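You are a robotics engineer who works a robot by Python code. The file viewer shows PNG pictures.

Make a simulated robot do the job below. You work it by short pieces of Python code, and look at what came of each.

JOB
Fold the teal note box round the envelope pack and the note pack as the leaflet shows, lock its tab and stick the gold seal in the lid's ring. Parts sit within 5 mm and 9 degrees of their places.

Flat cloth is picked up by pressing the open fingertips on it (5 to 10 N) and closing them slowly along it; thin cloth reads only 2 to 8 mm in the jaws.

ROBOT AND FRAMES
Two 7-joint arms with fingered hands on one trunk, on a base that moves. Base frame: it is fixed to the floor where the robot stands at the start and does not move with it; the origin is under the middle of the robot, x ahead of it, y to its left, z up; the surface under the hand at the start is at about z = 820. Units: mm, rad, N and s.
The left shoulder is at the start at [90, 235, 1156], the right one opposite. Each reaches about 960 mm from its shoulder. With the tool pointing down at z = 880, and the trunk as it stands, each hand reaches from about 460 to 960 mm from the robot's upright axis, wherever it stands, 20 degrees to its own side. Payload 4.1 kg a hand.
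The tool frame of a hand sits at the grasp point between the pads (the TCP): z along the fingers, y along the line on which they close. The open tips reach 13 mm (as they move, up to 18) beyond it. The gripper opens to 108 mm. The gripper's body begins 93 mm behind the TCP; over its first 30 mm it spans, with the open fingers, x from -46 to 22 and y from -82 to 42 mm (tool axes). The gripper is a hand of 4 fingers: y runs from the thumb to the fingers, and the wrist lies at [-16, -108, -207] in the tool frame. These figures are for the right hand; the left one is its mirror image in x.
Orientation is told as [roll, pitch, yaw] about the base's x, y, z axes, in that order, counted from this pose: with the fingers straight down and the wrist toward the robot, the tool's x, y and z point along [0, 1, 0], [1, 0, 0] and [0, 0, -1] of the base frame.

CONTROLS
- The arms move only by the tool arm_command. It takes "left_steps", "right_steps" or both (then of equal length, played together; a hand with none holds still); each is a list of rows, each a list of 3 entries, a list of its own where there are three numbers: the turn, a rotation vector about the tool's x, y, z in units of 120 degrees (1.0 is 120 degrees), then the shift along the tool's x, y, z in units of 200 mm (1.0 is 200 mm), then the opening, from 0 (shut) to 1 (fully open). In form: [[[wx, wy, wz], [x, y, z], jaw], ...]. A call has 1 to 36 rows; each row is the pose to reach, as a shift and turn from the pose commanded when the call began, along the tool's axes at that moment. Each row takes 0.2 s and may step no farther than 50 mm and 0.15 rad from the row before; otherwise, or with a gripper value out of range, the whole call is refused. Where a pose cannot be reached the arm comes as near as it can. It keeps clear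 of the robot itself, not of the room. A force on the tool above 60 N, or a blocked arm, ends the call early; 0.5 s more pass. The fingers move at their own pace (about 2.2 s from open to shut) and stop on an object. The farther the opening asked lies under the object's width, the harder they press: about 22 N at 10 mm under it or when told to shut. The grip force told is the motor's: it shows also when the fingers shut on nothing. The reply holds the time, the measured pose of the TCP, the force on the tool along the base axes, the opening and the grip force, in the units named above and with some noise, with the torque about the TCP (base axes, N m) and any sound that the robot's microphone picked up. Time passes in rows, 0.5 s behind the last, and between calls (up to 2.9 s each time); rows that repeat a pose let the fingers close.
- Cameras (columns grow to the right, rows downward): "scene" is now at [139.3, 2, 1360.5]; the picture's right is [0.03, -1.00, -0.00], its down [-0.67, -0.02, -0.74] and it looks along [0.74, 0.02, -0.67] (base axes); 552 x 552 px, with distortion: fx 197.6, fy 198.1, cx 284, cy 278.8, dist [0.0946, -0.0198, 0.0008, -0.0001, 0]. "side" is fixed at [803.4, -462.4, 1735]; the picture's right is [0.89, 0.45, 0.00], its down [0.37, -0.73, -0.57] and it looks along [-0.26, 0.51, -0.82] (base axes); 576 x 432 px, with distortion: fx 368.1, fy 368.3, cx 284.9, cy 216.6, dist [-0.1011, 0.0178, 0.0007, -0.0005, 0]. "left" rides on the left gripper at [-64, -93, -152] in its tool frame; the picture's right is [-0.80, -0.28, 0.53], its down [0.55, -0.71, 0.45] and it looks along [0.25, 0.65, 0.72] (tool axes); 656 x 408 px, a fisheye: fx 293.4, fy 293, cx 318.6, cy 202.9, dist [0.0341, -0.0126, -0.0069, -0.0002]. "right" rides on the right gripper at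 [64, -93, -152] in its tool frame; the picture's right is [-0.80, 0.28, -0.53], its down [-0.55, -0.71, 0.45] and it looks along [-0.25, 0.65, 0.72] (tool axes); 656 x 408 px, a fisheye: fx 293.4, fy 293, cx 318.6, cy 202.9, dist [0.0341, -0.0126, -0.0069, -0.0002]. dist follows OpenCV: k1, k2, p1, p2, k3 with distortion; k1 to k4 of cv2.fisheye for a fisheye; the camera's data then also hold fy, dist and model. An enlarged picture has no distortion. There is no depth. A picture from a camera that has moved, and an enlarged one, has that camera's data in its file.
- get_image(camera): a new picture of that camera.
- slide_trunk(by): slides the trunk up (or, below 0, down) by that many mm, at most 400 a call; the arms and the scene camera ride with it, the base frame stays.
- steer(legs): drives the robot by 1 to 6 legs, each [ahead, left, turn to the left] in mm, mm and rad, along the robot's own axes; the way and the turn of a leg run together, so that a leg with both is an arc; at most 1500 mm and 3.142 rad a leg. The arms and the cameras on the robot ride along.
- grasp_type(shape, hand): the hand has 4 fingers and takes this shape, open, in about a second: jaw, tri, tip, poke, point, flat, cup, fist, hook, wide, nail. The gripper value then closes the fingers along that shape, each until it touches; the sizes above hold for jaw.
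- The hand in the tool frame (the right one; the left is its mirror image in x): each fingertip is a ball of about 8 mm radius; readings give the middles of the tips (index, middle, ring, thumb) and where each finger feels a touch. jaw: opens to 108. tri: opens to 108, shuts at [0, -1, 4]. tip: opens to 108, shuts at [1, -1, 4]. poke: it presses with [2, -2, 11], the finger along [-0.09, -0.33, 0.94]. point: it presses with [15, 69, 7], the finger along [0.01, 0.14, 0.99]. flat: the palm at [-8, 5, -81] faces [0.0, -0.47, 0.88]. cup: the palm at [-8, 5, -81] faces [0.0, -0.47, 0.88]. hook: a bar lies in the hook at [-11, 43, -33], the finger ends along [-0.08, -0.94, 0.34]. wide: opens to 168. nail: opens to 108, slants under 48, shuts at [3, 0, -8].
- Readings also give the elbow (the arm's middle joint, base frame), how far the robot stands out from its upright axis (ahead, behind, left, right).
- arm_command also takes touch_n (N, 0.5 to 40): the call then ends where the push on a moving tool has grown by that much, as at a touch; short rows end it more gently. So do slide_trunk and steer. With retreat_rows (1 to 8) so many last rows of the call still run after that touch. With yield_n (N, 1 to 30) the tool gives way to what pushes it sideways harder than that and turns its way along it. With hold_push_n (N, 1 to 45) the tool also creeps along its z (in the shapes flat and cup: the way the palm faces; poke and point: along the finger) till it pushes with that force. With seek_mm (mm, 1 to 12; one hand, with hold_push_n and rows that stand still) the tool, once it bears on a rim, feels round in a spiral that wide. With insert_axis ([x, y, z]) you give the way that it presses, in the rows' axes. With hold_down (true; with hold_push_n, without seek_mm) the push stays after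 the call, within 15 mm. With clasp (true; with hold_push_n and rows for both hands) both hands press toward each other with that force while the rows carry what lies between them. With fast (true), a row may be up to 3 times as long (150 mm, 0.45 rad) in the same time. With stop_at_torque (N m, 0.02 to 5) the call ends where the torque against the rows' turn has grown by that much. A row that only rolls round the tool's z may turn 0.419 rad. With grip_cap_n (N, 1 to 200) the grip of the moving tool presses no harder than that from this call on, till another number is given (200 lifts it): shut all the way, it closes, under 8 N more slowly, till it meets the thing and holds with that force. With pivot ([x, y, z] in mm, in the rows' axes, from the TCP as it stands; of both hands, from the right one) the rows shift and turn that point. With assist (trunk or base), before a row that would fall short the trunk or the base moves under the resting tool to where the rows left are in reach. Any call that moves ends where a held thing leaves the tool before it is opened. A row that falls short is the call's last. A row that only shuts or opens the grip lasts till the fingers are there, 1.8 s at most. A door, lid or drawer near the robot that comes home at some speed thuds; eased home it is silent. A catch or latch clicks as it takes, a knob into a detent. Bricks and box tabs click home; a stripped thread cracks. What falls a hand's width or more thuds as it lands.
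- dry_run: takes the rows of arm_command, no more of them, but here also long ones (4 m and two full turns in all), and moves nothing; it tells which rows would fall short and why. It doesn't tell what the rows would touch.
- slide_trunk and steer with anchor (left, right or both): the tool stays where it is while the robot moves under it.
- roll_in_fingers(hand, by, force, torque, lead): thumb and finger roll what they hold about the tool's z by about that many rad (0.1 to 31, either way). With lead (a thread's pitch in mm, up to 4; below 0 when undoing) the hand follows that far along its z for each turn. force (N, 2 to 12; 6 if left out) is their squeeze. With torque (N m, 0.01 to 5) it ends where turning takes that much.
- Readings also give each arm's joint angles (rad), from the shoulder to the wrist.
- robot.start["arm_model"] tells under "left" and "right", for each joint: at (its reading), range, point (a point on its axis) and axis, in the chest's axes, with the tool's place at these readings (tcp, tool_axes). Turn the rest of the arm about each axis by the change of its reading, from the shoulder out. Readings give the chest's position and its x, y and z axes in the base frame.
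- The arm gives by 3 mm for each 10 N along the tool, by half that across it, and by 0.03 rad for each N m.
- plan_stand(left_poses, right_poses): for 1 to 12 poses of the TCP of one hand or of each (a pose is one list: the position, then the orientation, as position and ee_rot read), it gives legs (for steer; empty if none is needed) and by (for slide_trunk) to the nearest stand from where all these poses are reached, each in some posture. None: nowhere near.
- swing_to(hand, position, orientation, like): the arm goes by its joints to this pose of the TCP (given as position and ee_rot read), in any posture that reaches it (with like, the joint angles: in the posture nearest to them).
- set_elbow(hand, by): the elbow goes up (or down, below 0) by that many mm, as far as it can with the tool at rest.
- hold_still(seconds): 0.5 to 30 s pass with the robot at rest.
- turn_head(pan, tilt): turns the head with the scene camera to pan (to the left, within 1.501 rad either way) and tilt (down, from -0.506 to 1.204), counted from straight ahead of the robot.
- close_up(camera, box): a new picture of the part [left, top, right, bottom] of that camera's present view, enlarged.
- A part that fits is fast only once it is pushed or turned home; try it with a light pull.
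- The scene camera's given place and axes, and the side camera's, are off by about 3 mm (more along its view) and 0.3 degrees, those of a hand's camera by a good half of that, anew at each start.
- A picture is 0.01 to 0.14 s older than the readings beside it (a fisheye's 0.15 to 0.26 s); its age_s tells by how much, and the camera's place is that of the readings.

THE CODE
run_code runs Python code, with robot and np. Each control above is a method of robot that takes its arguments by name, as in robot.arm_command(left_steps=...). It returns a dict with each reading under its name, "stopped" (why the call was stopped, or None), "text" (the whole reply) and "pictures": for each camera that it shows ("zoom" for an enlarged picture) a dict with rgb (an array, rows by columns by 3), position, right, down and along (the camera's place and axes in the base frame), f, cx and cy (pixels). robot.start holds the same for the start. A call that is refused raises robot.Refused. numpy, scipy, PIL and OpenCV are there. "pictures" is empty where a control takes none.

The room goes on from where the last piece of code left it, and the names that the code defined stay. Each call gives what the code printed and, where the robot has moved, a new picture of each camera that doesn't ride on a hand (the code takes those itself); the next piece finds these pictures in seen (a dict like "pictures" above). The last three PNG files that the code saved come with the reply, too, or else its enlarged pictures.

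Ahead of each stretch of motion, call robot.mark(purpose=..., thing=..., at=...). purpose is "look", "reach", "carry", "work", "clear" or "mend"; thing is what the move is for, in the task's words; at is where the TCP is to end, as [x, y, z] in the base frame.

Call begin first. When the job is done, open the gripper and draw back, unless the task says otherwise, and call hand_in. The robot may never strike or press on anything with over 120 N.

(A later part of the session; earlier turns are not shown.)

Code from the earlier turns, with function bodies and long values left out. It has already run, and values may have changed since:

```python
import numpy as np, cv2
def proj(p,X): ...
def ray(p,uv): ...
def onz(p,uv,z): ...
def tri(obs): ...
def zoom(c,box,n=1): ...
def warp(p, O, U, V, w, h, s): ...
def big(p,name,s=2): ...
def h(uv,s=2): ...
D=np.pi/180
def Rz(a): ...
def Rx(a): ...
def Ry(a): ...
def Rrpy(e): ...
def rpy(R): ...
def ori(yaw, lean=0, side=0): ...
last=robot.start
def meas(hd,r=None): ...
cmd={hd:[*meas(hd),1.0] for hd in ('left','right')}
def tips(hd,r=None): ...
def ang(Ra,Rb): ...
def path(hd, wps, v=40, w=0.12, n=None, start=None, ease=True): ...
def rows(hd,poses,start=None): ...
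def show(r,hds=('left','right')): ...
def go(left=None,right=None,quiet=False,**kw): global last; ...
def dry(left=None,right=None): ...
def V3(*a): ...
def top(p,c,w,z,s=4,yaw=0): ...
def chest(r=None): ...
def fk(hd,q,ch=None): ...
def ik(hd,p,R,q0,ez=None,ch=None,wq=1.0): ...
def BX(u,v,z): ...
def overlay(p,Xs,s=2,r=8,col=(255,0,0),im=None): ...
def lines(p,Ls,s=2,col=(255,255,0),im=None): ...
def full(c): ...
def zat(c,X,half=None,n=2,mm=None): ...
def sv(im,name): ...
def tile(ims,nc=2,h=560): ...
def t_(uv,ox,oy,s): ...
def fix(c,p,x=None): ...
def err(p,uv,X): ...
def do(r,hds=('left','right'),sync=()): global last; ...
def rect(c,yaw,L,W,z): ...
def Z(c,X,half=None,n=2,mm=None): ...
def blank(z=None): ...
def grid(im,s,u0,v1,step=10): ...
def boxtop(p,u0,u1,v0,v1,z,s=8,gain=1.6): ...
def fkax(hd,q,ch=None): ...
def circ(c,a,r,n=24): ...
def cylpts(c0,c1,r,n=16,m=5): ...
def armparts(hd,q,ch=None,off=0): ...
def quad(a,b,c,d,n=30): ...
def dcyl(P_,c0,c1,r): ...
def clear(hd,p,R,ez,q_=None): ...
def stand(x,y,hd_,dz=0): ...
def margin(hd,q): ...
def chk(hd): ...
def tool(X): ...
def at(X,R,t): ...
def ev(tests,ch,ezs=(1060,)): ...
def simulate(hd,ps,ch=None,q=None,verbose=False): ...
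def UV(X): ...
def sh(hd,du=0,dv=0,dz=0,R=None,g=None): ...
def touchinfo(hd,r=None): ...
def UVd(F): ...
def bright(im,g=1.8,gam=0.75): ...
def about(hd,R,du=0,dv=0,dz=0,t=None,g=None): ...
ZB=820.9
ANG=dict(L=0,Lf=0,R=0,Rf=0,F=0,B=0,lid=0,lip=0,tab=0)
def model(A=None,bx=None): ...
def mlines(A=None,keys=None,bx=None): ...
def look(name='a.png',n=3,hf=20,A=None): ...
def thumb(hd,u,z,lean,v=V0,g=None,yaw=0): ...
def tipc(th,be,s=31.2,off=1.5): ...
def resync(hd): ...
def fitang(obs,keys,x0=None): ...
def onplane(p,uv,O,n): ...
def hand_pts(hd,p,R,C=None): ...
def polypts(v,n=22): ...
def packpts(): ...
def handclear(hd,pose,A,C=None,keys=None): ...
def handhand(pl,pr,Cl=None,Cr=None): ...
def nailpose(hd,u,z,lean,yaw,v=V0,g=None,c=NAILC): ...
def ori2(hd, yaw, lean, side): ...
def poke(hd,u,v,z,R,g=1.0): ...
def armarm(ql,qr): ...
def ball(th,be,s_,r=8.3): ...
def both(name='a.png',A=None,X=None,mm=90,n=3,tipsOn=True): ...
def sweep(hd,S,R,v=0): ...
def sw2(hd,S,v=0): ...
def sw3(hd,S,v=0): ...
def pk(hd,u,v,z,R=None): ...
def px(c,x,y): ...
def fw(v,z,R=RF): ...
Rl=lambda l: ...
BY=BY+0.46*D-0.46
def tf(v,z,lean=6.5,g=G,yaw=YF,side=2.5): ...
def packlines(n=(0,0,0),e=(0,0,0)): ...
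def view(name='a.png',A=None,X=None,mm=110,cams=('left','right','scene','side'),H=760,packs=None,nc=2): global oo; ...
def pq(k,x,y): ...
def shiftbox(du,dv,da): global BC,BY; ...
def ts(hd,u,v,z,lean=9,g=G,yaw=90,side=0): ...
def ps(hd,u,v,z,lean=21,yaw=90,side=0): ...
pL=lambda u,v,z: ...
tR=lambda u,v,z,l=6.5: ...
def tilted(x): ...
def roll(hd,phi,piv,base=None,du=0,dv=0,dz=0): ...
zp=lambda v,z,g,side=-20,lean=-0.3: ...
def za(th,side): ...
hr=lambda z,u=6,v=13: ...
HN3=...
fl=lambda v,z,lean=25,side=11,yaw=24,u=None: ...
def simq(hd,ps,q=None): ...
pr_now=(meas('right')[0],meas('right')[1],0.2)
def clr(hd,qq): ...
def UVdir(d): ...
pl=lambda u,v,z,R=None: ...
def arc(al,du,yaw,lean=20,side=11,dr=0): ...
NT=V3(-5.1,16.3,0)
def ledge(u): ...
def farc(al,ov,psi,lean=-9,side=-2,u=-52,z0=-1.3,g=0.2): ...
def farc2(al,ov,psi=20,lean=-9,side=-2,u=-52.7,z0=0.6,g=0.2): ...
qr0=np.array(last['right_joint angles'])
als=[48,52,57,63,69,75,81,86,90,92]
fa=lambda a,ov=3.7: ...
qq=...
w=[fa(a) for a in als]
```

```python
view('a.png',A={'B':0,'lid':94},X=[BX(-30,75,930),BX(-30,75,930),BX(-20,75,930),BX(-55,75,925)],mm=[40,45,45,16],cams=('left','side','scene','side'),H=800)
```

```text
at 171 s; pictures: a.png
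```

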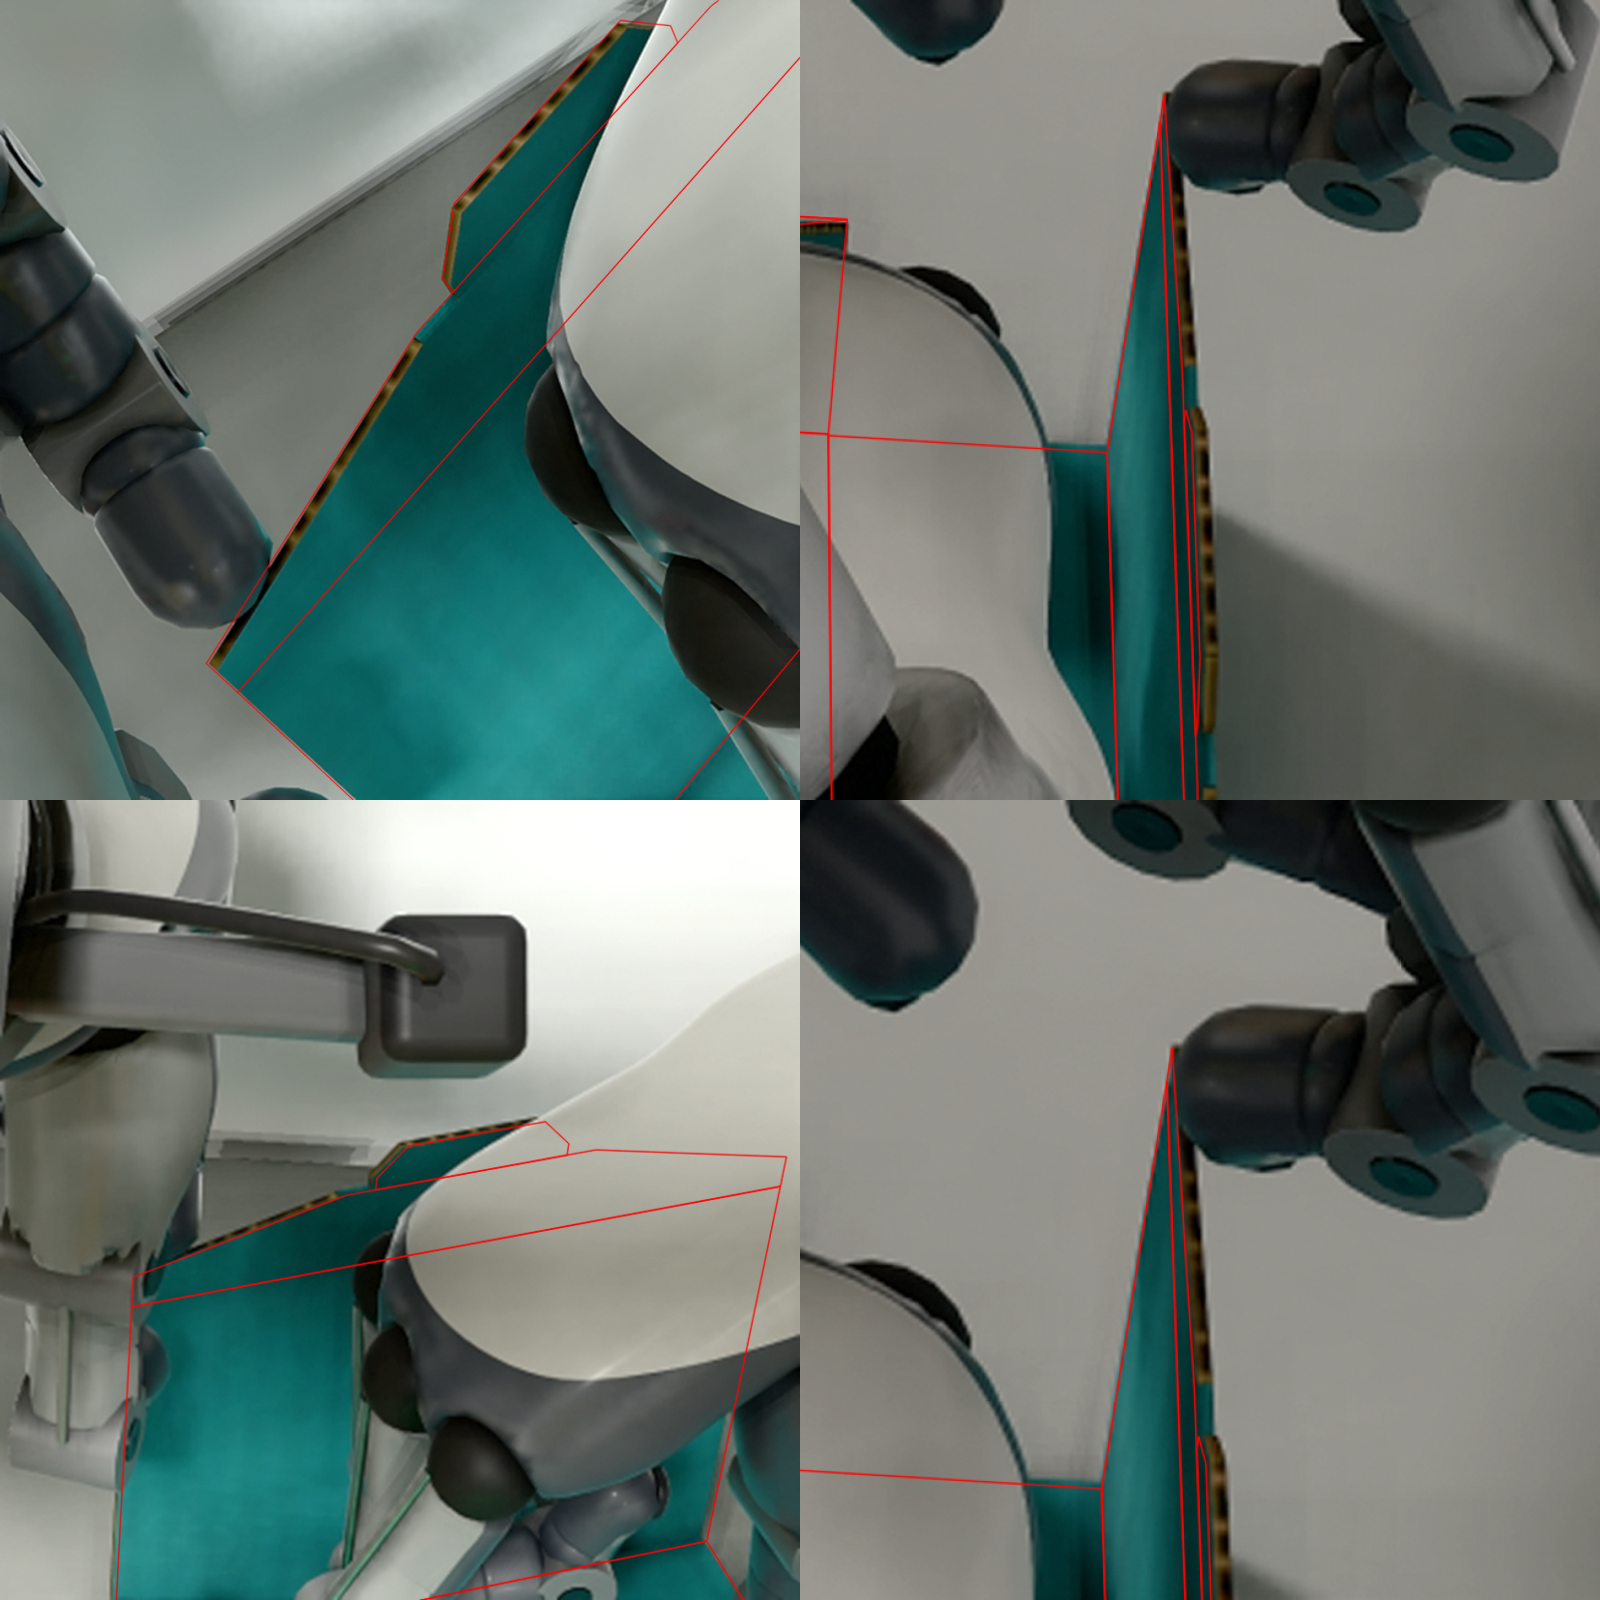

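```python
def Ru(a):  # turn about the box's u axis, top toward the front for a>0
    return Rz(BY)@Ry(-a)@Rz(-BY)
def lidpt(b,l,u,s,n=0):
    a=(b+l)*D; return BX(u,45+34.6*np.cos(b*D)+s*np.cos(a)-n*np.sin(a),ZB+34.6*np.sin(b*D)+s*np.sin(a)+n*np.cos(a))
print(UVdir(Ru(30)@V3(0,0,1)))
TC=V3(1,0,-8)   # middle between the tip balls, right hand
def rh(u,v,z,tilt,yaw=88,g=0.2):
    R=ori2('right',yaw,0.5,-tilt); return (at(BX(u,v,ZB+z),R,TC),R,g)
print(UV(cmd['right'][0]+cmd['right'][1]@TC)-[0,0,ZB], ang(rh(0,0,0,-2)[1],cmd['right'][1])/D, ang(rh(0,0,0,2)[1],cmd['right'][1])/D)
wr=path('right',[rh(6,12,39,3),rh(4,-25,47,22),rh(1,-52,38,38),rh(0,-53,24.5,40)],v=22,w=0.11)
wr+=[rh(0,-49,24,40),rh(0,-45,24,40),rh(0,-45,24,40)]
wr+=path('right',[rh(0,-49,28,40),rh(3,-45,39,40),rh(8,-27,40,40),rh(9,-23,35,40)],v=14,start=wr[-1])
wr+=[rh(9,-23,32,40),rh(9,-23,29.5,40)]
pl_now=(meas('left')[0],meas('left')[1],0.2); ql0=np.array(last['left_joint angles']); qq=np.array(last['right_joint angles'])
for P_ in wr:
    qq,e,J=ik('right',P_[0],P_[1],qq)
    print(UV(P_[0]+P_[1]@TC)[0]-[0,0,ZB],'hh',round(handhand(pl_now,P_,HN3,HN3)),armarm(ql0,qq)[0],clr('right',qq),round(float(margin('right',qq)),2),handclear('right',P_,{'lid':94},HN3))
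qr1=qq; dry(right=wr)
```

```text
[-0.   -0.5   0.87]
[[ 5.6 10.  24.2]] 4.0232331947600475 0.43255058699662696
[ 5.8 11.2 31.2] hh 43 62 (242, 92, 90) 0.9 t2 0.3 | pack idx -3.1 | low 24.6
[ 5.9 10.7 41. ] hh 41 58 (244, 102, 101) 0.89 t2 6.1 | pack idx 6.7 | low 34.4
[ 5.5  0.4 44.9] hh 46 65 (248, 106, 131) 0.75 t2 9.5 | pack idx 10.5 | low 38.2
[  4.7 -14.6  46.8] hh 47 78 (254, 107, 166) 0.61 tIP 10.2 | pack idx 12.3 | low 40.0
[  3.8 -27.4  46.9] hh 52 87 (262, 104, 199) 0.49 tIP 11.2 | pack idx 12.3 | low 40.0
[  2.7 -39.6  44.9] hh 61 89 (270, 99, 232) 0.39 tIP 14.3 | pack idx 10.5 | low 38.0
[  1.5 -49.6  40.8] hh 72 97 (278, 90, 255) 0.33 iDIP 14.2 | pack idx 11.0 | low 33.7
[  0.5 -52.8  31.7] hh 78 109 (282, 78, 266) 0.31 iDIP 4.6 | pack idx 8.8 | low 24.6
[ -0.  -53.   24.5] hh 81 116 (281, 70, 268) 0.31 iDIP -0.4 | pack idx 8.7 | low 17.4
[  0. -49.  24.] hh 78 116 (280, 70, 264) 0.32 iDIP 2.2 | pack idx 4.9 | low 16.9
[ -0. -45.  24.] hh 75 115 (278, 70, 261) 0.34 iDIP 5.1 | pack idx 1.1 | low 16.9
[ -0. -45.  24.] hh 75 115 (278, 70, 261) 0.34 iDIP 5.1 | pack idx 1.1 | low 16.9
[  0.4 -48.9  30.3] hh 76 110 (280, 76, 264) 0.32 iDIP 6.3 | pack idx 4.7 | low 23.2
[  3.9 -42.4  39.4] hh 71 102 (281, 85, 257) 0.33 tIP 16.5 | pack idx 5.7 | low 32.3
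[  7.7 -28.3  40. ] hh 64 102 (277, 86, 242) 0.37 t2 5.4 | pack idx 5.2 | low 32.9
[  9. -23.  35.] hh 64 107 (276, 81, 237) 0.39 t2 -0.7 | pack idx 0.2 | low 27.9
[  9. -23.  32.] hh 65 110 (276, 78, 237) 0.4 t2 -0.7 | pack idx -2.7 | low 24.9
[  9.  -23.   29.5] hh 65 112 (276, 75, 237) 0.4 t2 -0.2 | pack idx -5.1 | low 22.4
every row is in reach
right fingertips at the last pose, as now bent (base frame): [[700.0, -138.0, 850.0], [691.0, -167.0, 890.0], [700.0, -168.0, 908.0], [715.0, -173.0, 852.0]]
at 171 s; pictures: scene, side
```

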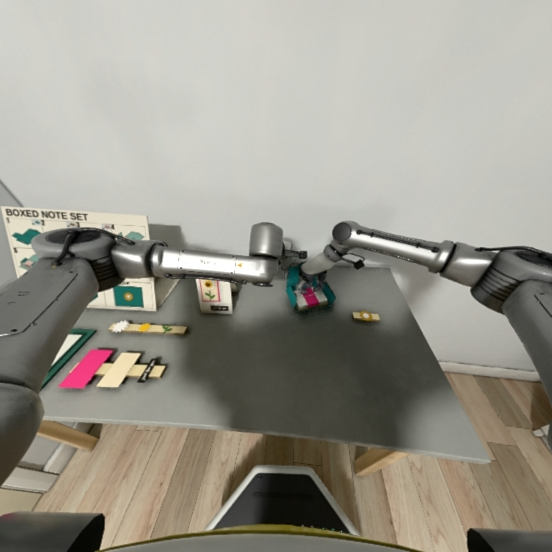

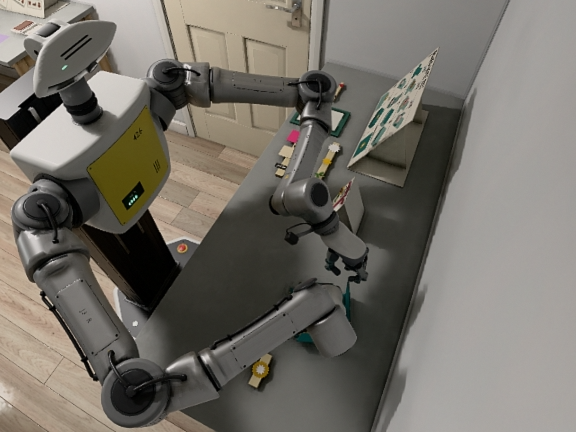

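```python
IB=lambda g: V3(-1.7,8+52.5*g,-7.6)
def lh(b,l,u,s,g=0.0,rel=0,yaw=0,side=22,n=-8.2):
    R=Ru(b+l-90+rel)@ori2('left',yaw,0,side); return (at(lidpt(b,l,u,s,n),R,IB(g)),R,g)
print('now',UV(cmd['left'][0]+cmd['left'][1]@IB(0.2))-[0,0,ZB], UV(lidpt(0,94,-54,108.7,-6.2))-[0,0,ZB])
wl=[lh(0,92.5,-53,105.5,0.2,rel=3,yaw=26,side=6,n=-7.7),lh(0,88,-51,101.5,0.2,rel=4,yaw=25,side=7,n=-8.4)]
wl+=path('left',[lh(0,78,-46,100.5,0.2,rel=6,yaw=19,side=11),lh(0,70,-38,102,0.2,rel=10,yaw=10,side=17),lh(0,68,-30,103,0.12,rel=10,yaw=0,side=22),lh(0,68,-30,103,0.0,rel=10)],n=14,start=wl[-1])
wr=[cmd['right']]*2+path('right',[rh(5.5,10,39,3),rh(3,-25,46,20),rh(1,-49,38,31),rh(1,-51,24.5,33)],v=24,w=0.12)
wr+=[rh(1,-47.5,24,33),rh(1,-44.3,24,33),rh(1,-44.3,24,33)]
wr+=path('right',[rh(1,-48,29,34),rh(1.5,-43,39.5,37),rh(2,-26,39.5,40),rh(2,-22,35,40)],v=15,start=wr[-1])
wr+=[rh(2,-22,31.5,40),rh(2,-22,28.5,40)]
def both_check(wl,wr,Cl,Cr,A=None,Al=None,keysl=None):
    n=max(len(wl),len(wr)); wl=wl+[wl[-1]]*(n-len(wl)); wr=wr+[wr[-1]]*(n-len(wr))
    a=np.array(last['left_joint angles']); b=np.array(last['right_joint angles'])
    for i,(P1,P2) in enumerate(zip(wl,wr)):
        a,e1,J=ik('left',P1[0],P1[1],a); b,e2,J=ik('right',P2[0],P2[1],b)
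        Ai=A(i) if callable(A) else A
        print(i,'hh',round(handhand(P1,P2,Cl,Cr)),armarm(a,b),'L',clr('left',a),round(float(margin('left',a)),2),'R',clr('right',b),round(float(margin('right',b)),2),'err',round(e1+e2,1),'' if Ai is None else 'R:'+handclear('right',P2,Ai,Cr))
both_check(wl,wr,HN3,HN3,A=lambda i:{'lid':max(68,94-3*i)})
print([round(ang(a[1],b[1]),3) for a,b in zip([cmd['left']]+wl,wl)],[round(np.linalg.norm(a[0]-b[0]),1) for a,b in zip([cmd['left']]+wl,wl)])
```

```text
now [[-54.9  79.2 108.2]] [[-54.   78.2 108.9]]
0 hh 44 (59, 'palm', 'palm') L (135, 162, 158) 0.59 R (242, 85, 90) 0.9 err 0.0 R:tMCP 0.2 | pack idx -4.7 | low 17.6
1 hh 46 (60, 'cam', 'fend') L (130, 159, 143) 0.64 R (242, 85, 90) 0.9 err 0.0 R:tMCP 0.2 | pack idx -4.7 | low 17.6
2 hh 47 (58, 'palm', 'palm') L (130, 158, 141) 0.64 R (243, 95, 92) 0.91 err 0.0 R:t2 1.6 | pack idx -0.3 | low 27.3
3 hh 42 (59, 'cam', 'fend') L (129, 158, 136) 0.66 R (245, 103, 111) 0.84 err 0.0 R:t2 7.5 | pack idx 8.0 | low 35.6
4 hh 44 (78, 'cam', 'fend') L (127, 157, 128) 0.69 R (250, 106, 148) 0.68 err 0.0 R:t2 10.5 | pack idx 10.9 | low 38.6
5 hh 57 (92, 'cam', 'palm') L (125, 155, 119) 0.73 R (258, 105, 186) 0.54 err 0.0 R:t2 11.4 | pack idx 11.4 | low 39.1
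6 hh 75 (113, 'cam', 'palm') L (123, 153, 112) 0.76 R (267, 99, 225) 0.41 err 0.0 R:tIP 16.3 | pack idx 8.9 | low 36.0
7 hh 90 (132, 'fend', 'palm') L (120, 151, 107) 0.78 R (275, 86, 249) 0.35 err 0.0 R:iDIP 9.0 | pack idx 7.3 | low 27.1
8 hh 97 (139, 'fend', 'palm') L (117, 150, 103) 0.8 R (276, 76, 252) 0.35 err 0.0 R:iDIP 1.8 | pack idx 6.8 | low 17.5
9 hh 95 (136, 'fend', 'palm') L (115, 148, 99) 0.8 R (274, 75, 249) 0.36 err 0.0 R:iDIP 4.1 | pack idx 3.5 | low 17.0
10 hh 93 (131, 'fend', 'palm') L (114, 147, 97) 0.78 R (273, 75, 246) 0.37 err 0.0 R:iDIP 6.5 | pack idx 0.5 | low 17.0
11 hh 94 (127, 'fend', 'palm') L (113, 146, 96) 0.76 R (273, 75, 246) 0.37 err 0.0 R:iDIP 6.5 | pack idx 0.5 | low 17.0
12 hh 99 (122, 'fend', 'palm') L (111, 145, 94) 0.75 R (276, 81, 252) 0.35 err 0.0 R:iDIP 7.8 | pack idx 3.9 | low 23.4
13 hh 95 (117, 'fend', 'palm') L (110, 144, 91) 0.76 R (276, 87, 251) 0.34 err 0.0 R:tIP 17.9 | pack idx 5.5 | low 32.5
14 hh 85 (116, 'fend', 'palm') L (109, 144, 90) 0.76 R (272, 85, 243) 0.37 err 0.0 R:t2 8.5 | pack idx 4.8 | low 32.4
15 hh 82 (118, 'fend', 'palm') L (109, 143, 89) 0.76 R (269, 81, 239) 0.39 err 0.0 R:t2 5.1 | pack idx 0.3 | low 27.9
16 hh 83 (120, 'fend', 'palm') L (109, 143, 89) 0.76 R (269, 77, 239) 0.4 err 0.0 R:t2 5.2 | pack idx -3.1 | low 24.4
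17 hh 84 (123, 'fend', 'palm') L (109, 143, 89) 0.76 R (269, 74, 239) 0.4 err 0.0 R:tMCP 5.4 | pack idx -5.8 | low 21.4
[np.float64(0.047), np.float64(0.073), np.float64(0.012), np.float64(0.035), np.float64(0.058), np.float64(0.066), np.float64(0.064), np.float64(0.066), np.float64(0.066), np.float64(0.065), np.float64(0.066), np.float64(0.066), np.float64(0.051), np.float64(0.0), np.float64(0.0), np.float64(0.0)] [np.float64(4.4), np.float64(9.2), np.float64(1.0), np.float64(2.9), np.float64(4.8), np.float64(5.3), np.float64(5.3), np.float64(5.5), np.float64(5.5), np.float64(5.1), np.float64(5.2), np.float64(4.8), np.float64(3.6), np.float64(3.0), np.float64(2.0), np.float64(0.7)]
at 171 s; pictures: none, as the robot has not moved
```

```python
from scipy.interpolate import PchipInterpolator as Pc
K=np.array([ # row, l, u, s, g, rel, yaw, side, n
 [0,94,-54.9,108.2,0.2,2,26,6,-7.0],[1,92.5,-54,105,0.2,3,26,6,-7.8],[2,89,-52.5,101.8,0.2,4,25,7,-8.3],[5,77,-46,100.5,0.2,7,19,11,-8.2],[8,70,-38,102,0.2,10,10,17,-8.2],[11,68,-31,103,0.14,10,2,21.3,-8.2],[12,68,-30,103,0.09,10,0,22,-8.2],[14,68,-30,103,0.0,10,0,22,-8.2]])
f=Pc(K[:,0],K[:,1:]); wl=[]
for i in range(1,15):
    l_,u_,s_,g_,rel_,y_,sd_,n_=f(i); wl.append(lh(0,l_,u_,s_,max(g_,0),rel_,y_,sd_,n_))
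robot.mark(purpose='work',thing='note pack, then the lip of the note box',at=[float(x) for x in wr[-1][0]])
r=go(left=wl,right=wr); touchinfo('left'); touchinfo('right')
view('a.png',A={'B':0,'lid':68},X=[BX(-20,115,915),BX(0,20,850),BX(0,40,860),BX(0,60,870)],mm=[55,110,130,110],packs=())
```

```text
t 175.5 stopped: None
left p [820.8, -66.0, 906.7] rpy [-22.3  12.1  22.9] F [-0.3, -1.6, 0.4] open 0.0 grip 22.1 elb [518.4, 271.9, 1102.9]
   tips [[-3.4, 5.9, -8.6], [9.8, -1.5, -63.5], [27.2, -4.7, -70.8], [-2.2, -7.2, -8.9]] err [ 0.4 -0.4 -0.8] 0.36 q [1.318, 0.609, -1.264, 1.655, 0.937, -1.237, 1.864]
right p [713.3, -145.1, 850.2] rpy [-40.3  -0.3 111.4] F [0.6, 1.6, 12.1] open 21.8 grip 2.9 elb [477.0, -592.3, 1058.3]
   tips [[2.6, 15.5, -9.2], [-9.1, -3.1, -56.8], [-27.0, -6.6, -66.1], [1.2, -16.0, -9.8]] err [2.7 0.9 6.3] 0.3 q [0.944, 1.04, -1.208, 2.131, 1.037, -0.536, -0.712]
  > left_touch: [[-3.1, 1.0, -8.6], -, -, [1.5, -0.7, -4.0]]
  > right_touch: [[5.9, 12.4, -1.5], -, -, [4.9, -10.9, -2.2]]
  > left joints allow a turn about the tool's z of: [1.047, -1.571]
  > right joints allow a turn about the tool's z of: [1.745, -4.014]
left tips uv [[-28.3, 124.3, 914.5], [-29.6, 111.5, 917.1]] touch [[-3.1, 1.0, -8.6], None, None, [1.5, -0.7, -4.0]] F(u,v,z) [ 1.35 -0.9   0.4 ]
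right tips uv [[-13.3, -20.8, 855.6], [18.2, -21.0, 856.8]] touch [[5.9, 12.4, -1.5], None, None, [4.9, -10.9, -2.2]] F(u,v,z) [-1.24  1.18 12.1 ]
at 175 s; pictures: scene, side, a.png
```

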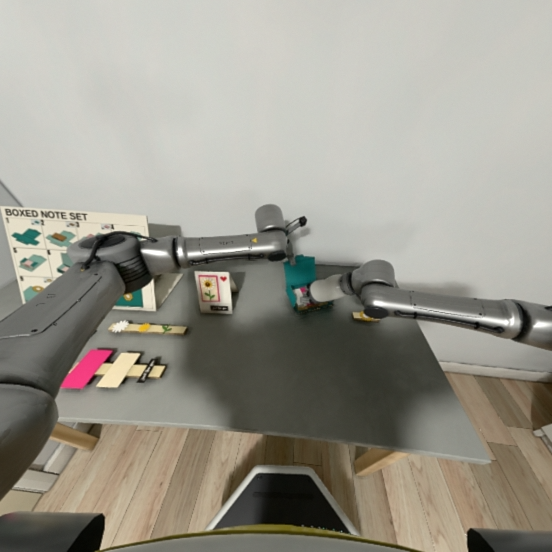

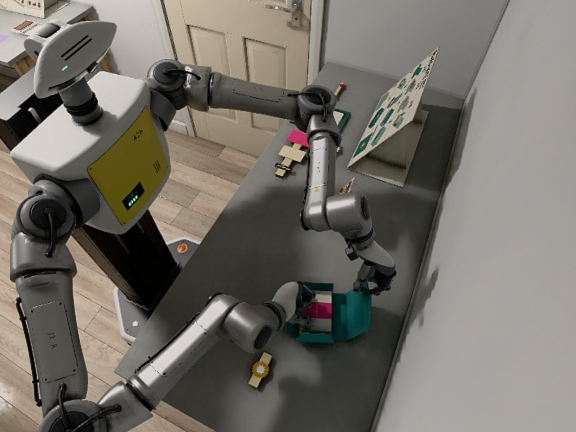

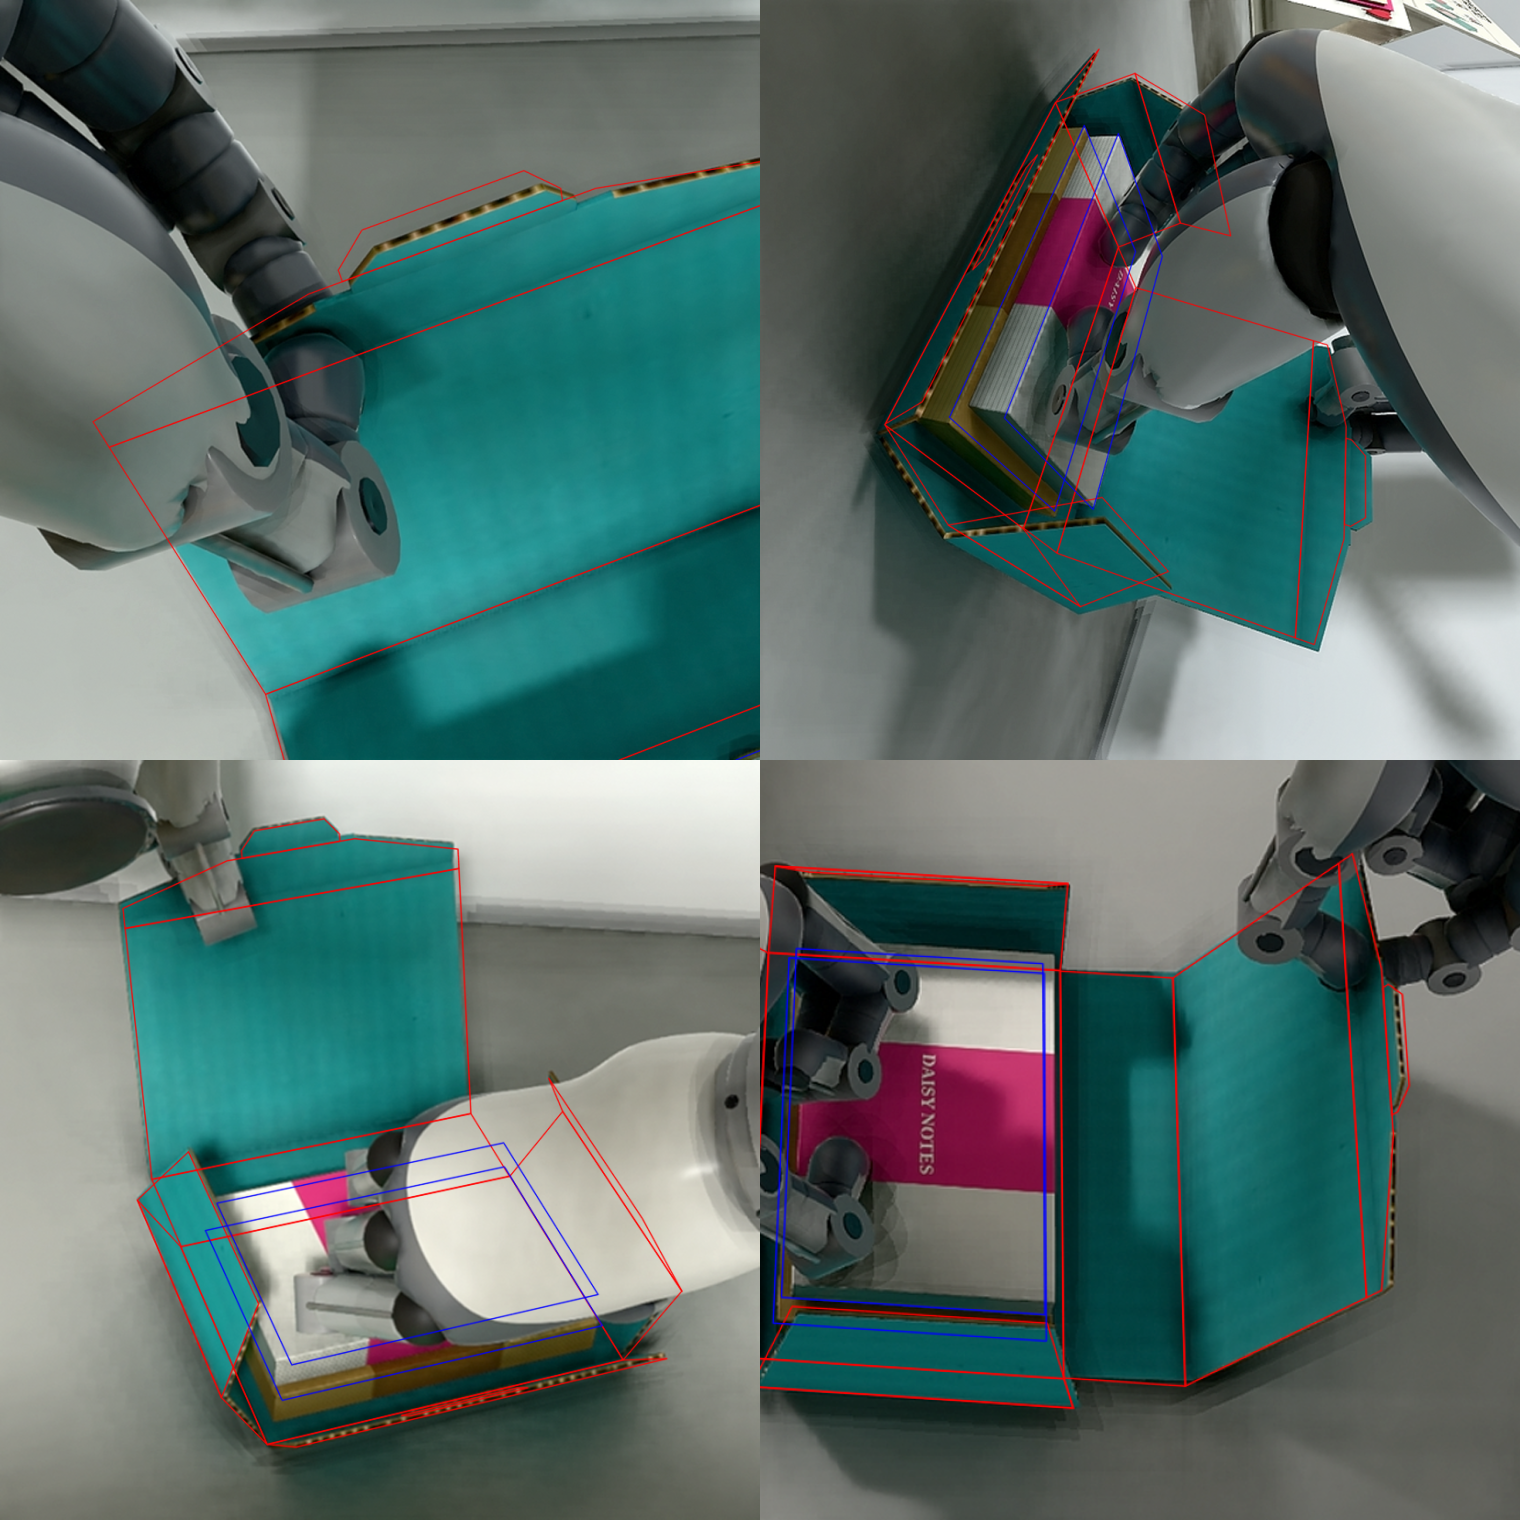

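```python
def lhp(b,l,rel,u=-30,s=103,side=22,yaw=0):
    R=Ru(b+l-90+rel)@ori2('left',yaw,0,side); return (at(lidpt(b,l,u,s,0),R,V3(-1.7,-0.2,-7.6)),R,0.0)
K=np.array([[0,0,68,10],[1,2,67.5,9.5],[2,7,66,8.5],[4,22,62,6],[7,48,57,2],[10,74,53,-4],[12,88,51,-7],[13,92.5,50.3,-8],[14,94,50,-8]])
f=Pc(K[:,0],K[:,1:]); BL=[f(i) for i in range(1,15)]
wl=[lhp(*x) for x in BL]
pr_now=(meas('right')[0],meas('right')[1],0.2)
both_check(wl,[pr_now],HN3,HN3,A=None)
for x in BL[-5:]: print(x.round(),handclear('right',pr_now,{'B':x[0],'lid':x[1]},HN3,keys=('lid','lip','tab')))
print([round(ang(a[1],b[1]),3) for a,b in zip([cmd['left']]+wl,wl)]); dry(left=wl)
```

```text
0 hh 78 (118, 'fend', 'palm') L (112, 147, 93) 0.76 R (268, 80, 237) 0.4 err 0.0 
1 hh 73 (117, 'fend', 'palm') L (116, 152, 103) 0.75 R (268, 80, 237) 0.4 err 0.0 
2 hh 65 (115, 'fend', 'palm') L (120, 158, 117) 0.71 R (268, 80, 237) 0.4 err 0.0 
3 hh 55 (113, 'fend', 'palm') L (124, 164, 136) 0.67 R (268, 80, 237) 0.4 err 0.0 
4 hh 45 (101, 'palm', 'palm') L (124, 167, 158) 0.61 R (268, 80, 237) 0.4 err 0.0 
5 hh 33 (87, 'palm', 'palm') L (124, 169, 183) 0.53 R (268, 80, 237) 0.4 err 0.0 
6 hh 22 (74, 'palm', 'palm') L (122, 160, 208) 0.46 R (268, 80, 237) 0.4 err 0.0 
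7 hh 14 (61, 'palm', 'palm') L (121, 143, 232) 0.38 R (268, 80, 237) 0.4 err 0.0 
8 hh 12 (48, 'cam', 'fend') L (119, 122, 255) 0.3 R (268, 80, 237) 0.4 err 0.0 
9 hh 7 (32, 'cam', 'fend') L (118, 100, 275) 0.22 R (268, 80, 237) 0.4 err 0.0 
10 hh -4 (29, 'cam', 'fend') L (117, 77, 292) 0.16 R (268, 80, 237) 0.4 err 0.0 
11 hh -6 (26, 'palm', 'palm') L (116, 57, 305) 0.1 R (268, 80, 237) 0.4 err 0.0 
12 hh -2 (25, 'palm', 'palm') L (116, 42, 312) 0.07 R (268, 80, 237) 0.4 err 0.0 
13 hh 0 (25, 'palm', 'palm') L (116, 36, 315) 0.05 R (268, 80, 237) 0.4 err 0.0 
[74. 53. -4.] rPIP 16.3 | pack idx 0.0 | low 27.6
[82. 52. -6.] palm 1.2 | pack idx 0.0 | low 27.6
[88. 51. -7.] palm -10.1 | pack idx 0.0 | low 27.6
[92. 50. -8.] palm -15.0 | pack idx 0.0 | low 27.6
[94. 50. -8.] palm -15.7 | pack idx 0.0 | low 27.6
[np.float64(0.017), np.float64(0.044), np.float64(0.066), np.float64(0.082), np.float64(0.093), np.float64(0.102), np.float64(0.101), np.float64(0.097), np.float64(0.094), np.float64(0.088), np.float64(0.085), np.float64(0.072), np.float64(0.049), np.float64(0.021)]
every row is in reach
left fingertips at the last pose, as now bent (base frame): [[680.0, -126.0, 920.0], [631.0, -112.0, 947.0], [621.0, -95.0, 945.0], [671.0, -128.0, 911.0]]
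at 175 s; pictures: scene, side
```

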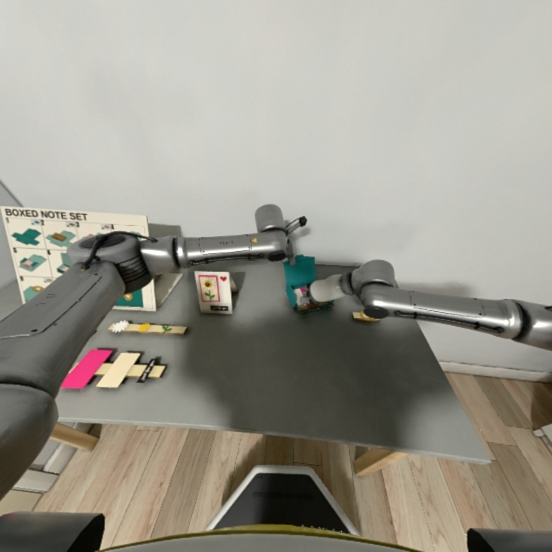

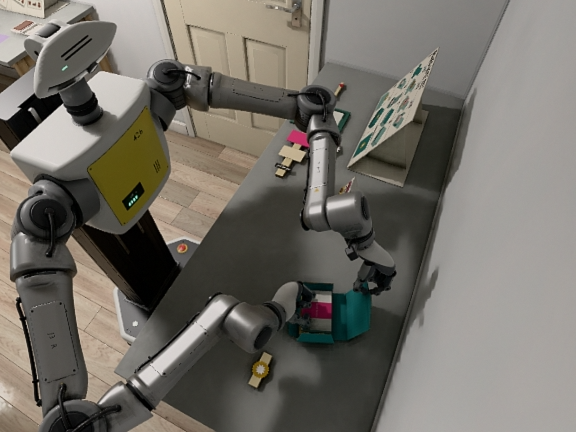

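```python
K=np.array([[0,0,68,10],[1,2,67,9.5],[2,7,64,8.5],[4,22,57,5],[7,50,47,-1],[10,77,41,-7],[12,89.5,39,-10],[13,93,38.5,-11],[14,94,38.3,-11]])
f=Pc(K[:,0],K[:,1:]); BL=[f(i) for i in range(1,15)]
wl=[lhp(*x,side=22+4*min(1,i/10)) for i,x in enumerate(BL)]
def rroll(t,t0=40): return rh(2,-22-7.5*(t-t0)*D,28.5-0.6*(t-t0)/12,t)
tl=[40,40.5,41.5,43,44.5,46,47.5,49,50.5,51.5,52,52,52,52]
wr=[rroll(t) for t in tl]
up=lambda P_:(P_[0]+V3(0,0,6.3),P_[1],P_[2])
both_check(wl,[up(P_) for P_ in wr],HN3,HN3,A=lambda i:{'B':BL[i][0],'lid':BL[i][1]})
for x,P_ in list(zip(BL,wr))[-4:]: print(x.round(),handclear('right',up(P_),{'B':x[0],'lid':x[1]},HN3,keys=('lid','lip','tab')))
```

```text
0 hh 82 (119, 'fend', 'palm') L (112, 147, 91) 0.77 R (269, 80, 239) 0.39 err 0.0 R:t2 5.1 | pack idx 0.1 | low 27.7
1 hh 79 (121, 'fend', 'palm') L (115, 150, 97) 0.76 R (270, 80, 240) 0.39 err 0.0 R:t2 5.2 | pack idx 0.1 | low 27.7
2 hh 75 (122, 'fend', 'palm') L (119, 156, 106) 0.74 R (270, 79, 242) 0.39 err 0.0 R:t2 5.3 | pack idx 0.0 | low 27.6
3 hh 70 (123, 'fend', 'palm') L (123, 162, 119) 0.72 R (272, 77, 245) 0.38 err 0.0 R:t2 5.6 | pack idx -0.1 | low 27.5
4 hh 62 (124, 'fend', 'palm') L (126, 167, 136) 0.67 R (273, 76, 247) 0.38 err 0.0 R:t2 5.9 | pack idx -0.2 | low 27.4
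5 hh 54 (118, 'palm', 'palm') L (128, 171, 156) 0.61 R (274, 72, 248) 0.37 err 0.0 R:t2 6.3 | pack idx -0.2 | low 27.3
6 hh 44 (107, 'palm', 'palm') L (128, 173, 179) 0.55 R (275, 67, 250) 0.37 err 0.0 R:t2 6.6 | pack idx -0.3 | low 27.3
7 hh 33 (96, 'palm', 'palm') L (127, 172, 203) 0.49 R (276, 63, 252) 0.37 err 0.0 R:t2 7.1 | pack idx -0.4 | low 27.2
8 hh 23 (84, 'palm', 'palm') L (125, 160, 228) 0.44 R (277, 59, 254) 0.36 err 0.0 R:t2 7.5 | pack idx -0.5 | low 27.1
9 hh 17 (73, 'palm', 'palm') L (123, 142, 250) 0.38 R (278, 57, 255) 0.36 err 0.0 R:t2 7.9 | pack idx -0.6 | low 27.0
10 hh 15 (62, 'palm', 'palm') L (122, 124, 269) 0.32 R (279, 55, 256) 0.36 err 0.0 R:t2 8.0 | pack idx -0.6 | low 27.0
11 hh 16 (54, 'palm', 'palm') L (122, 109, 282) 0.28 R (279, 55, 256) 0.36 err 0.0 R:t2 8.0 | pack idx -0.6 | low 27.0
12 hh 13 (49, 'palm', 'palm') L (121, 99, 291) 0.25 R (279, 55, 256) 0.36 err 0.0 R:t2 8.0 | pack idx -0.6 | low 27.0
13 hh 10 (47, 'palm', 'palm') L (121, 95, 293) 0.24 R (279, 55, 256) 0.36 err 0.0 R:t2 8.0 | pack idx -0.6 | low 27.0
[84. 40. -9.] rPIP 28.7 | pack idx -0.6 | low 27.0
[ 90.  39. -10.] rPIP 19.4 | pack idx -0.6 | low 27.0
[ 93.  38. -11.] rPIP 13.4 | pack idx -0.6 | low 27.0
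[ 94.  38. -11.] rPIP 11.8 | pack idx -0.6 | low 27.0
at 175 s; pictures: none, as the robot has not moved
```

```python
wr=[(P_[0]-V3(0,0,1.2*min(1,i/8)),P_[1],P_[2]) for i,P_ in enumerate(wr)]
robot.mark(purpose='work',thing='back wall of the note box',at=[float(x) for x in wl[-1][0]])
r=go(left=wl,right=wr); touchinfo('left'); touchinfo('right')
view('a.png',A={'B':94,'lid':38.3},X=[BX(0,-10,890),BX(0,10,870),BX(0,0,870),BX(0,10,870)],mm=[80,100,110,90],packs=())
```

```text
t 178.8 stopped: None
left p [697.1, -118.3, 930.0] rpy [-26.2 -31.   23.4] F [13.2, 8.3, 8.2] open 0.0 grip 22.1 elb [518.8, 241.5, 1055.4]
   tips [[-3.0, 8.5, -5.4], [9.8, -1.5, -63.5], [27.2, -4.7, -70.8], [-3.4, -1.9, -9.1]] err [4.4 2.3 4.8] 0.4 q [1.267, 0.504, -1.623, 2.117, -0.044, -1.772, 2.29]
right p [710.4, -146.6, 852.6] rpy [-54.4  -0.5 112.6] F [-5.3, -8.2, 14.1] open 21.8 grip 2.3 elb [434.7, -608.0, 1002.4]
   tips [[2.0, 17.1, -8.6], [-9.2, -4.6, -55.8], [-27.1, -8.3, -64.7], [1.2, -16.9, -9.1]] err [ 0.3 -0.4  9.1] 2.67 q [0.731, 1.023, -1.101, 2.166, 0.693, -0.433, -0.716]
  > left_touch: [[-2.5, 5.0, -5.0], -, -, [-1.2, 2.8, -5.5]]
  > right_touch: [[6.3, 13.8, -0.3], -, [-38.8, 33.1, -70.1], [6.2, -11.4, -1.2]]
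  > left joints allow a turn about the tool's z of: [5.411, -0.349]
  > right joints allow a turn about the tool's z of: [1.571, -1.222]
left tips uv [[-28.3, -13.6, 939.7], [-29.5, -24.3, 937.3]] touch [[-2.5, 5.0, -5.0], None, None, [-1.2, 2.8, -5.5]] F(u,v,z) [-2.46 15.4   8.2 ]
right tips uv [[-14.5, -24.5, 856.1], [19.5, -24.8, 856.8]] touch [[6.3, 13.8, -0.3], None, [-38.8, 33.1, -70.1], [6.2, -11.4, -1.2]] F(u,v,z) [ 5.47 -8.09 14.1 ]
at 179 s; pictures: scene, side, a.png
```

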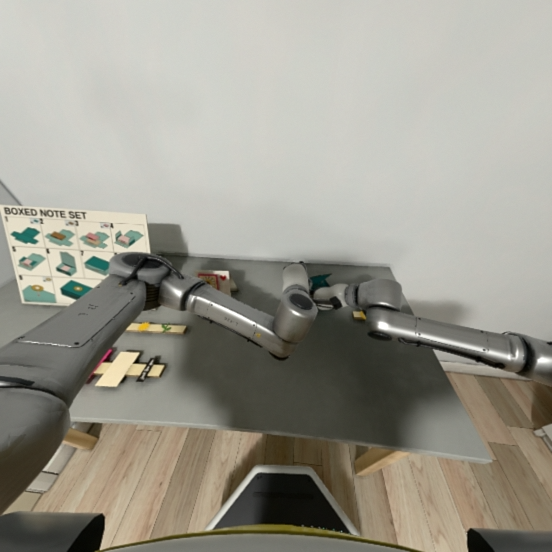

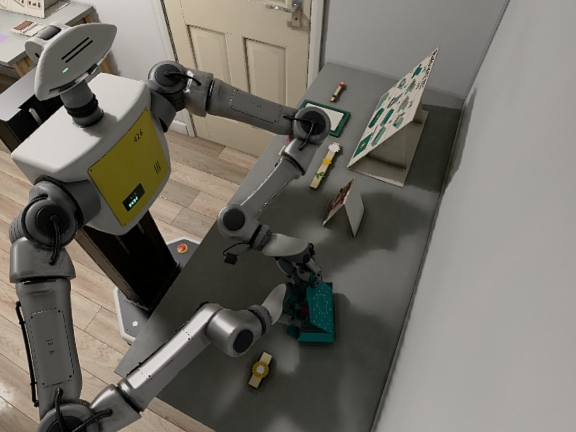

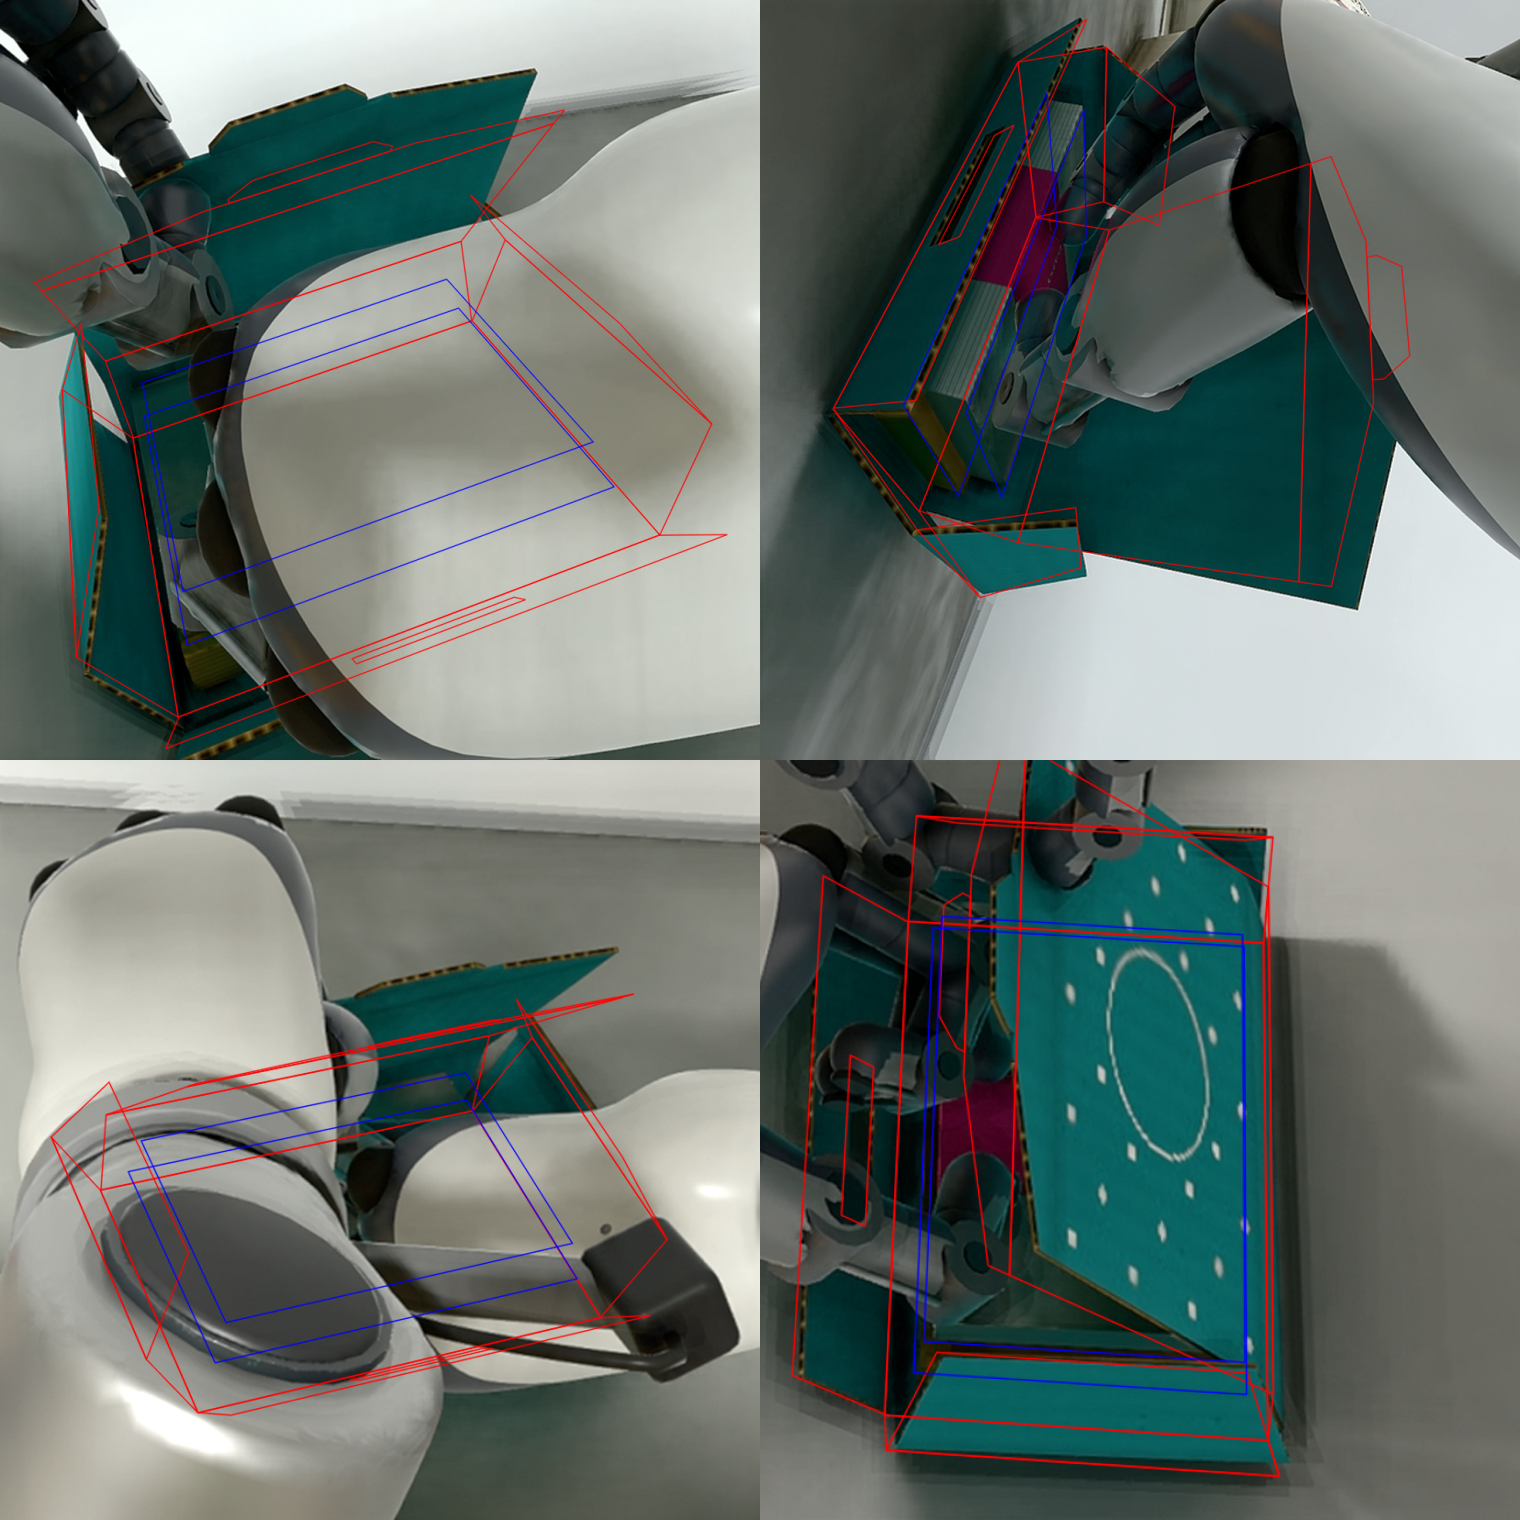

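```python
X,res=tri([pq('a',534,70),pq('b',1358,608),pq('c',617,949),pq('d',1034,1250)]); c=UV(X)[0]-[0,0,ZB]; print(c,res)
def solve_bl(v,z,s):
    d=np.hypot(v-45,z); l=np.degrees(np.arccos(np.clip((d*d-34.6**2-s*s)/(2*34.6*s),-1,1))); b=np.degrees(np.arctan2(z,v-45)-np.arctan2(s*np.sin(l*D),34.6+s*np.cos(l*D))); return round(b,1),round(l,1)
print(solve_bl(c[1],c[2],101.4))
b_,l_=solve_bl(c[1],c[2],101.4)
view('a.png',A={'B':b_,'lid':l_},X=[BX(50,20,860),BX(50,20,860),BX(50,20,860),BX(0,10,870)],mm=[60,60,60,80],cams=('side','right','scene','side'),packs=None)
```

```text
[ 61.4 -16.2 117.2] [0.7 1.1 0.7 0.5]
(np.float64(94.2), np.float64(31.2))
at 179 s; pictures: a.png
```

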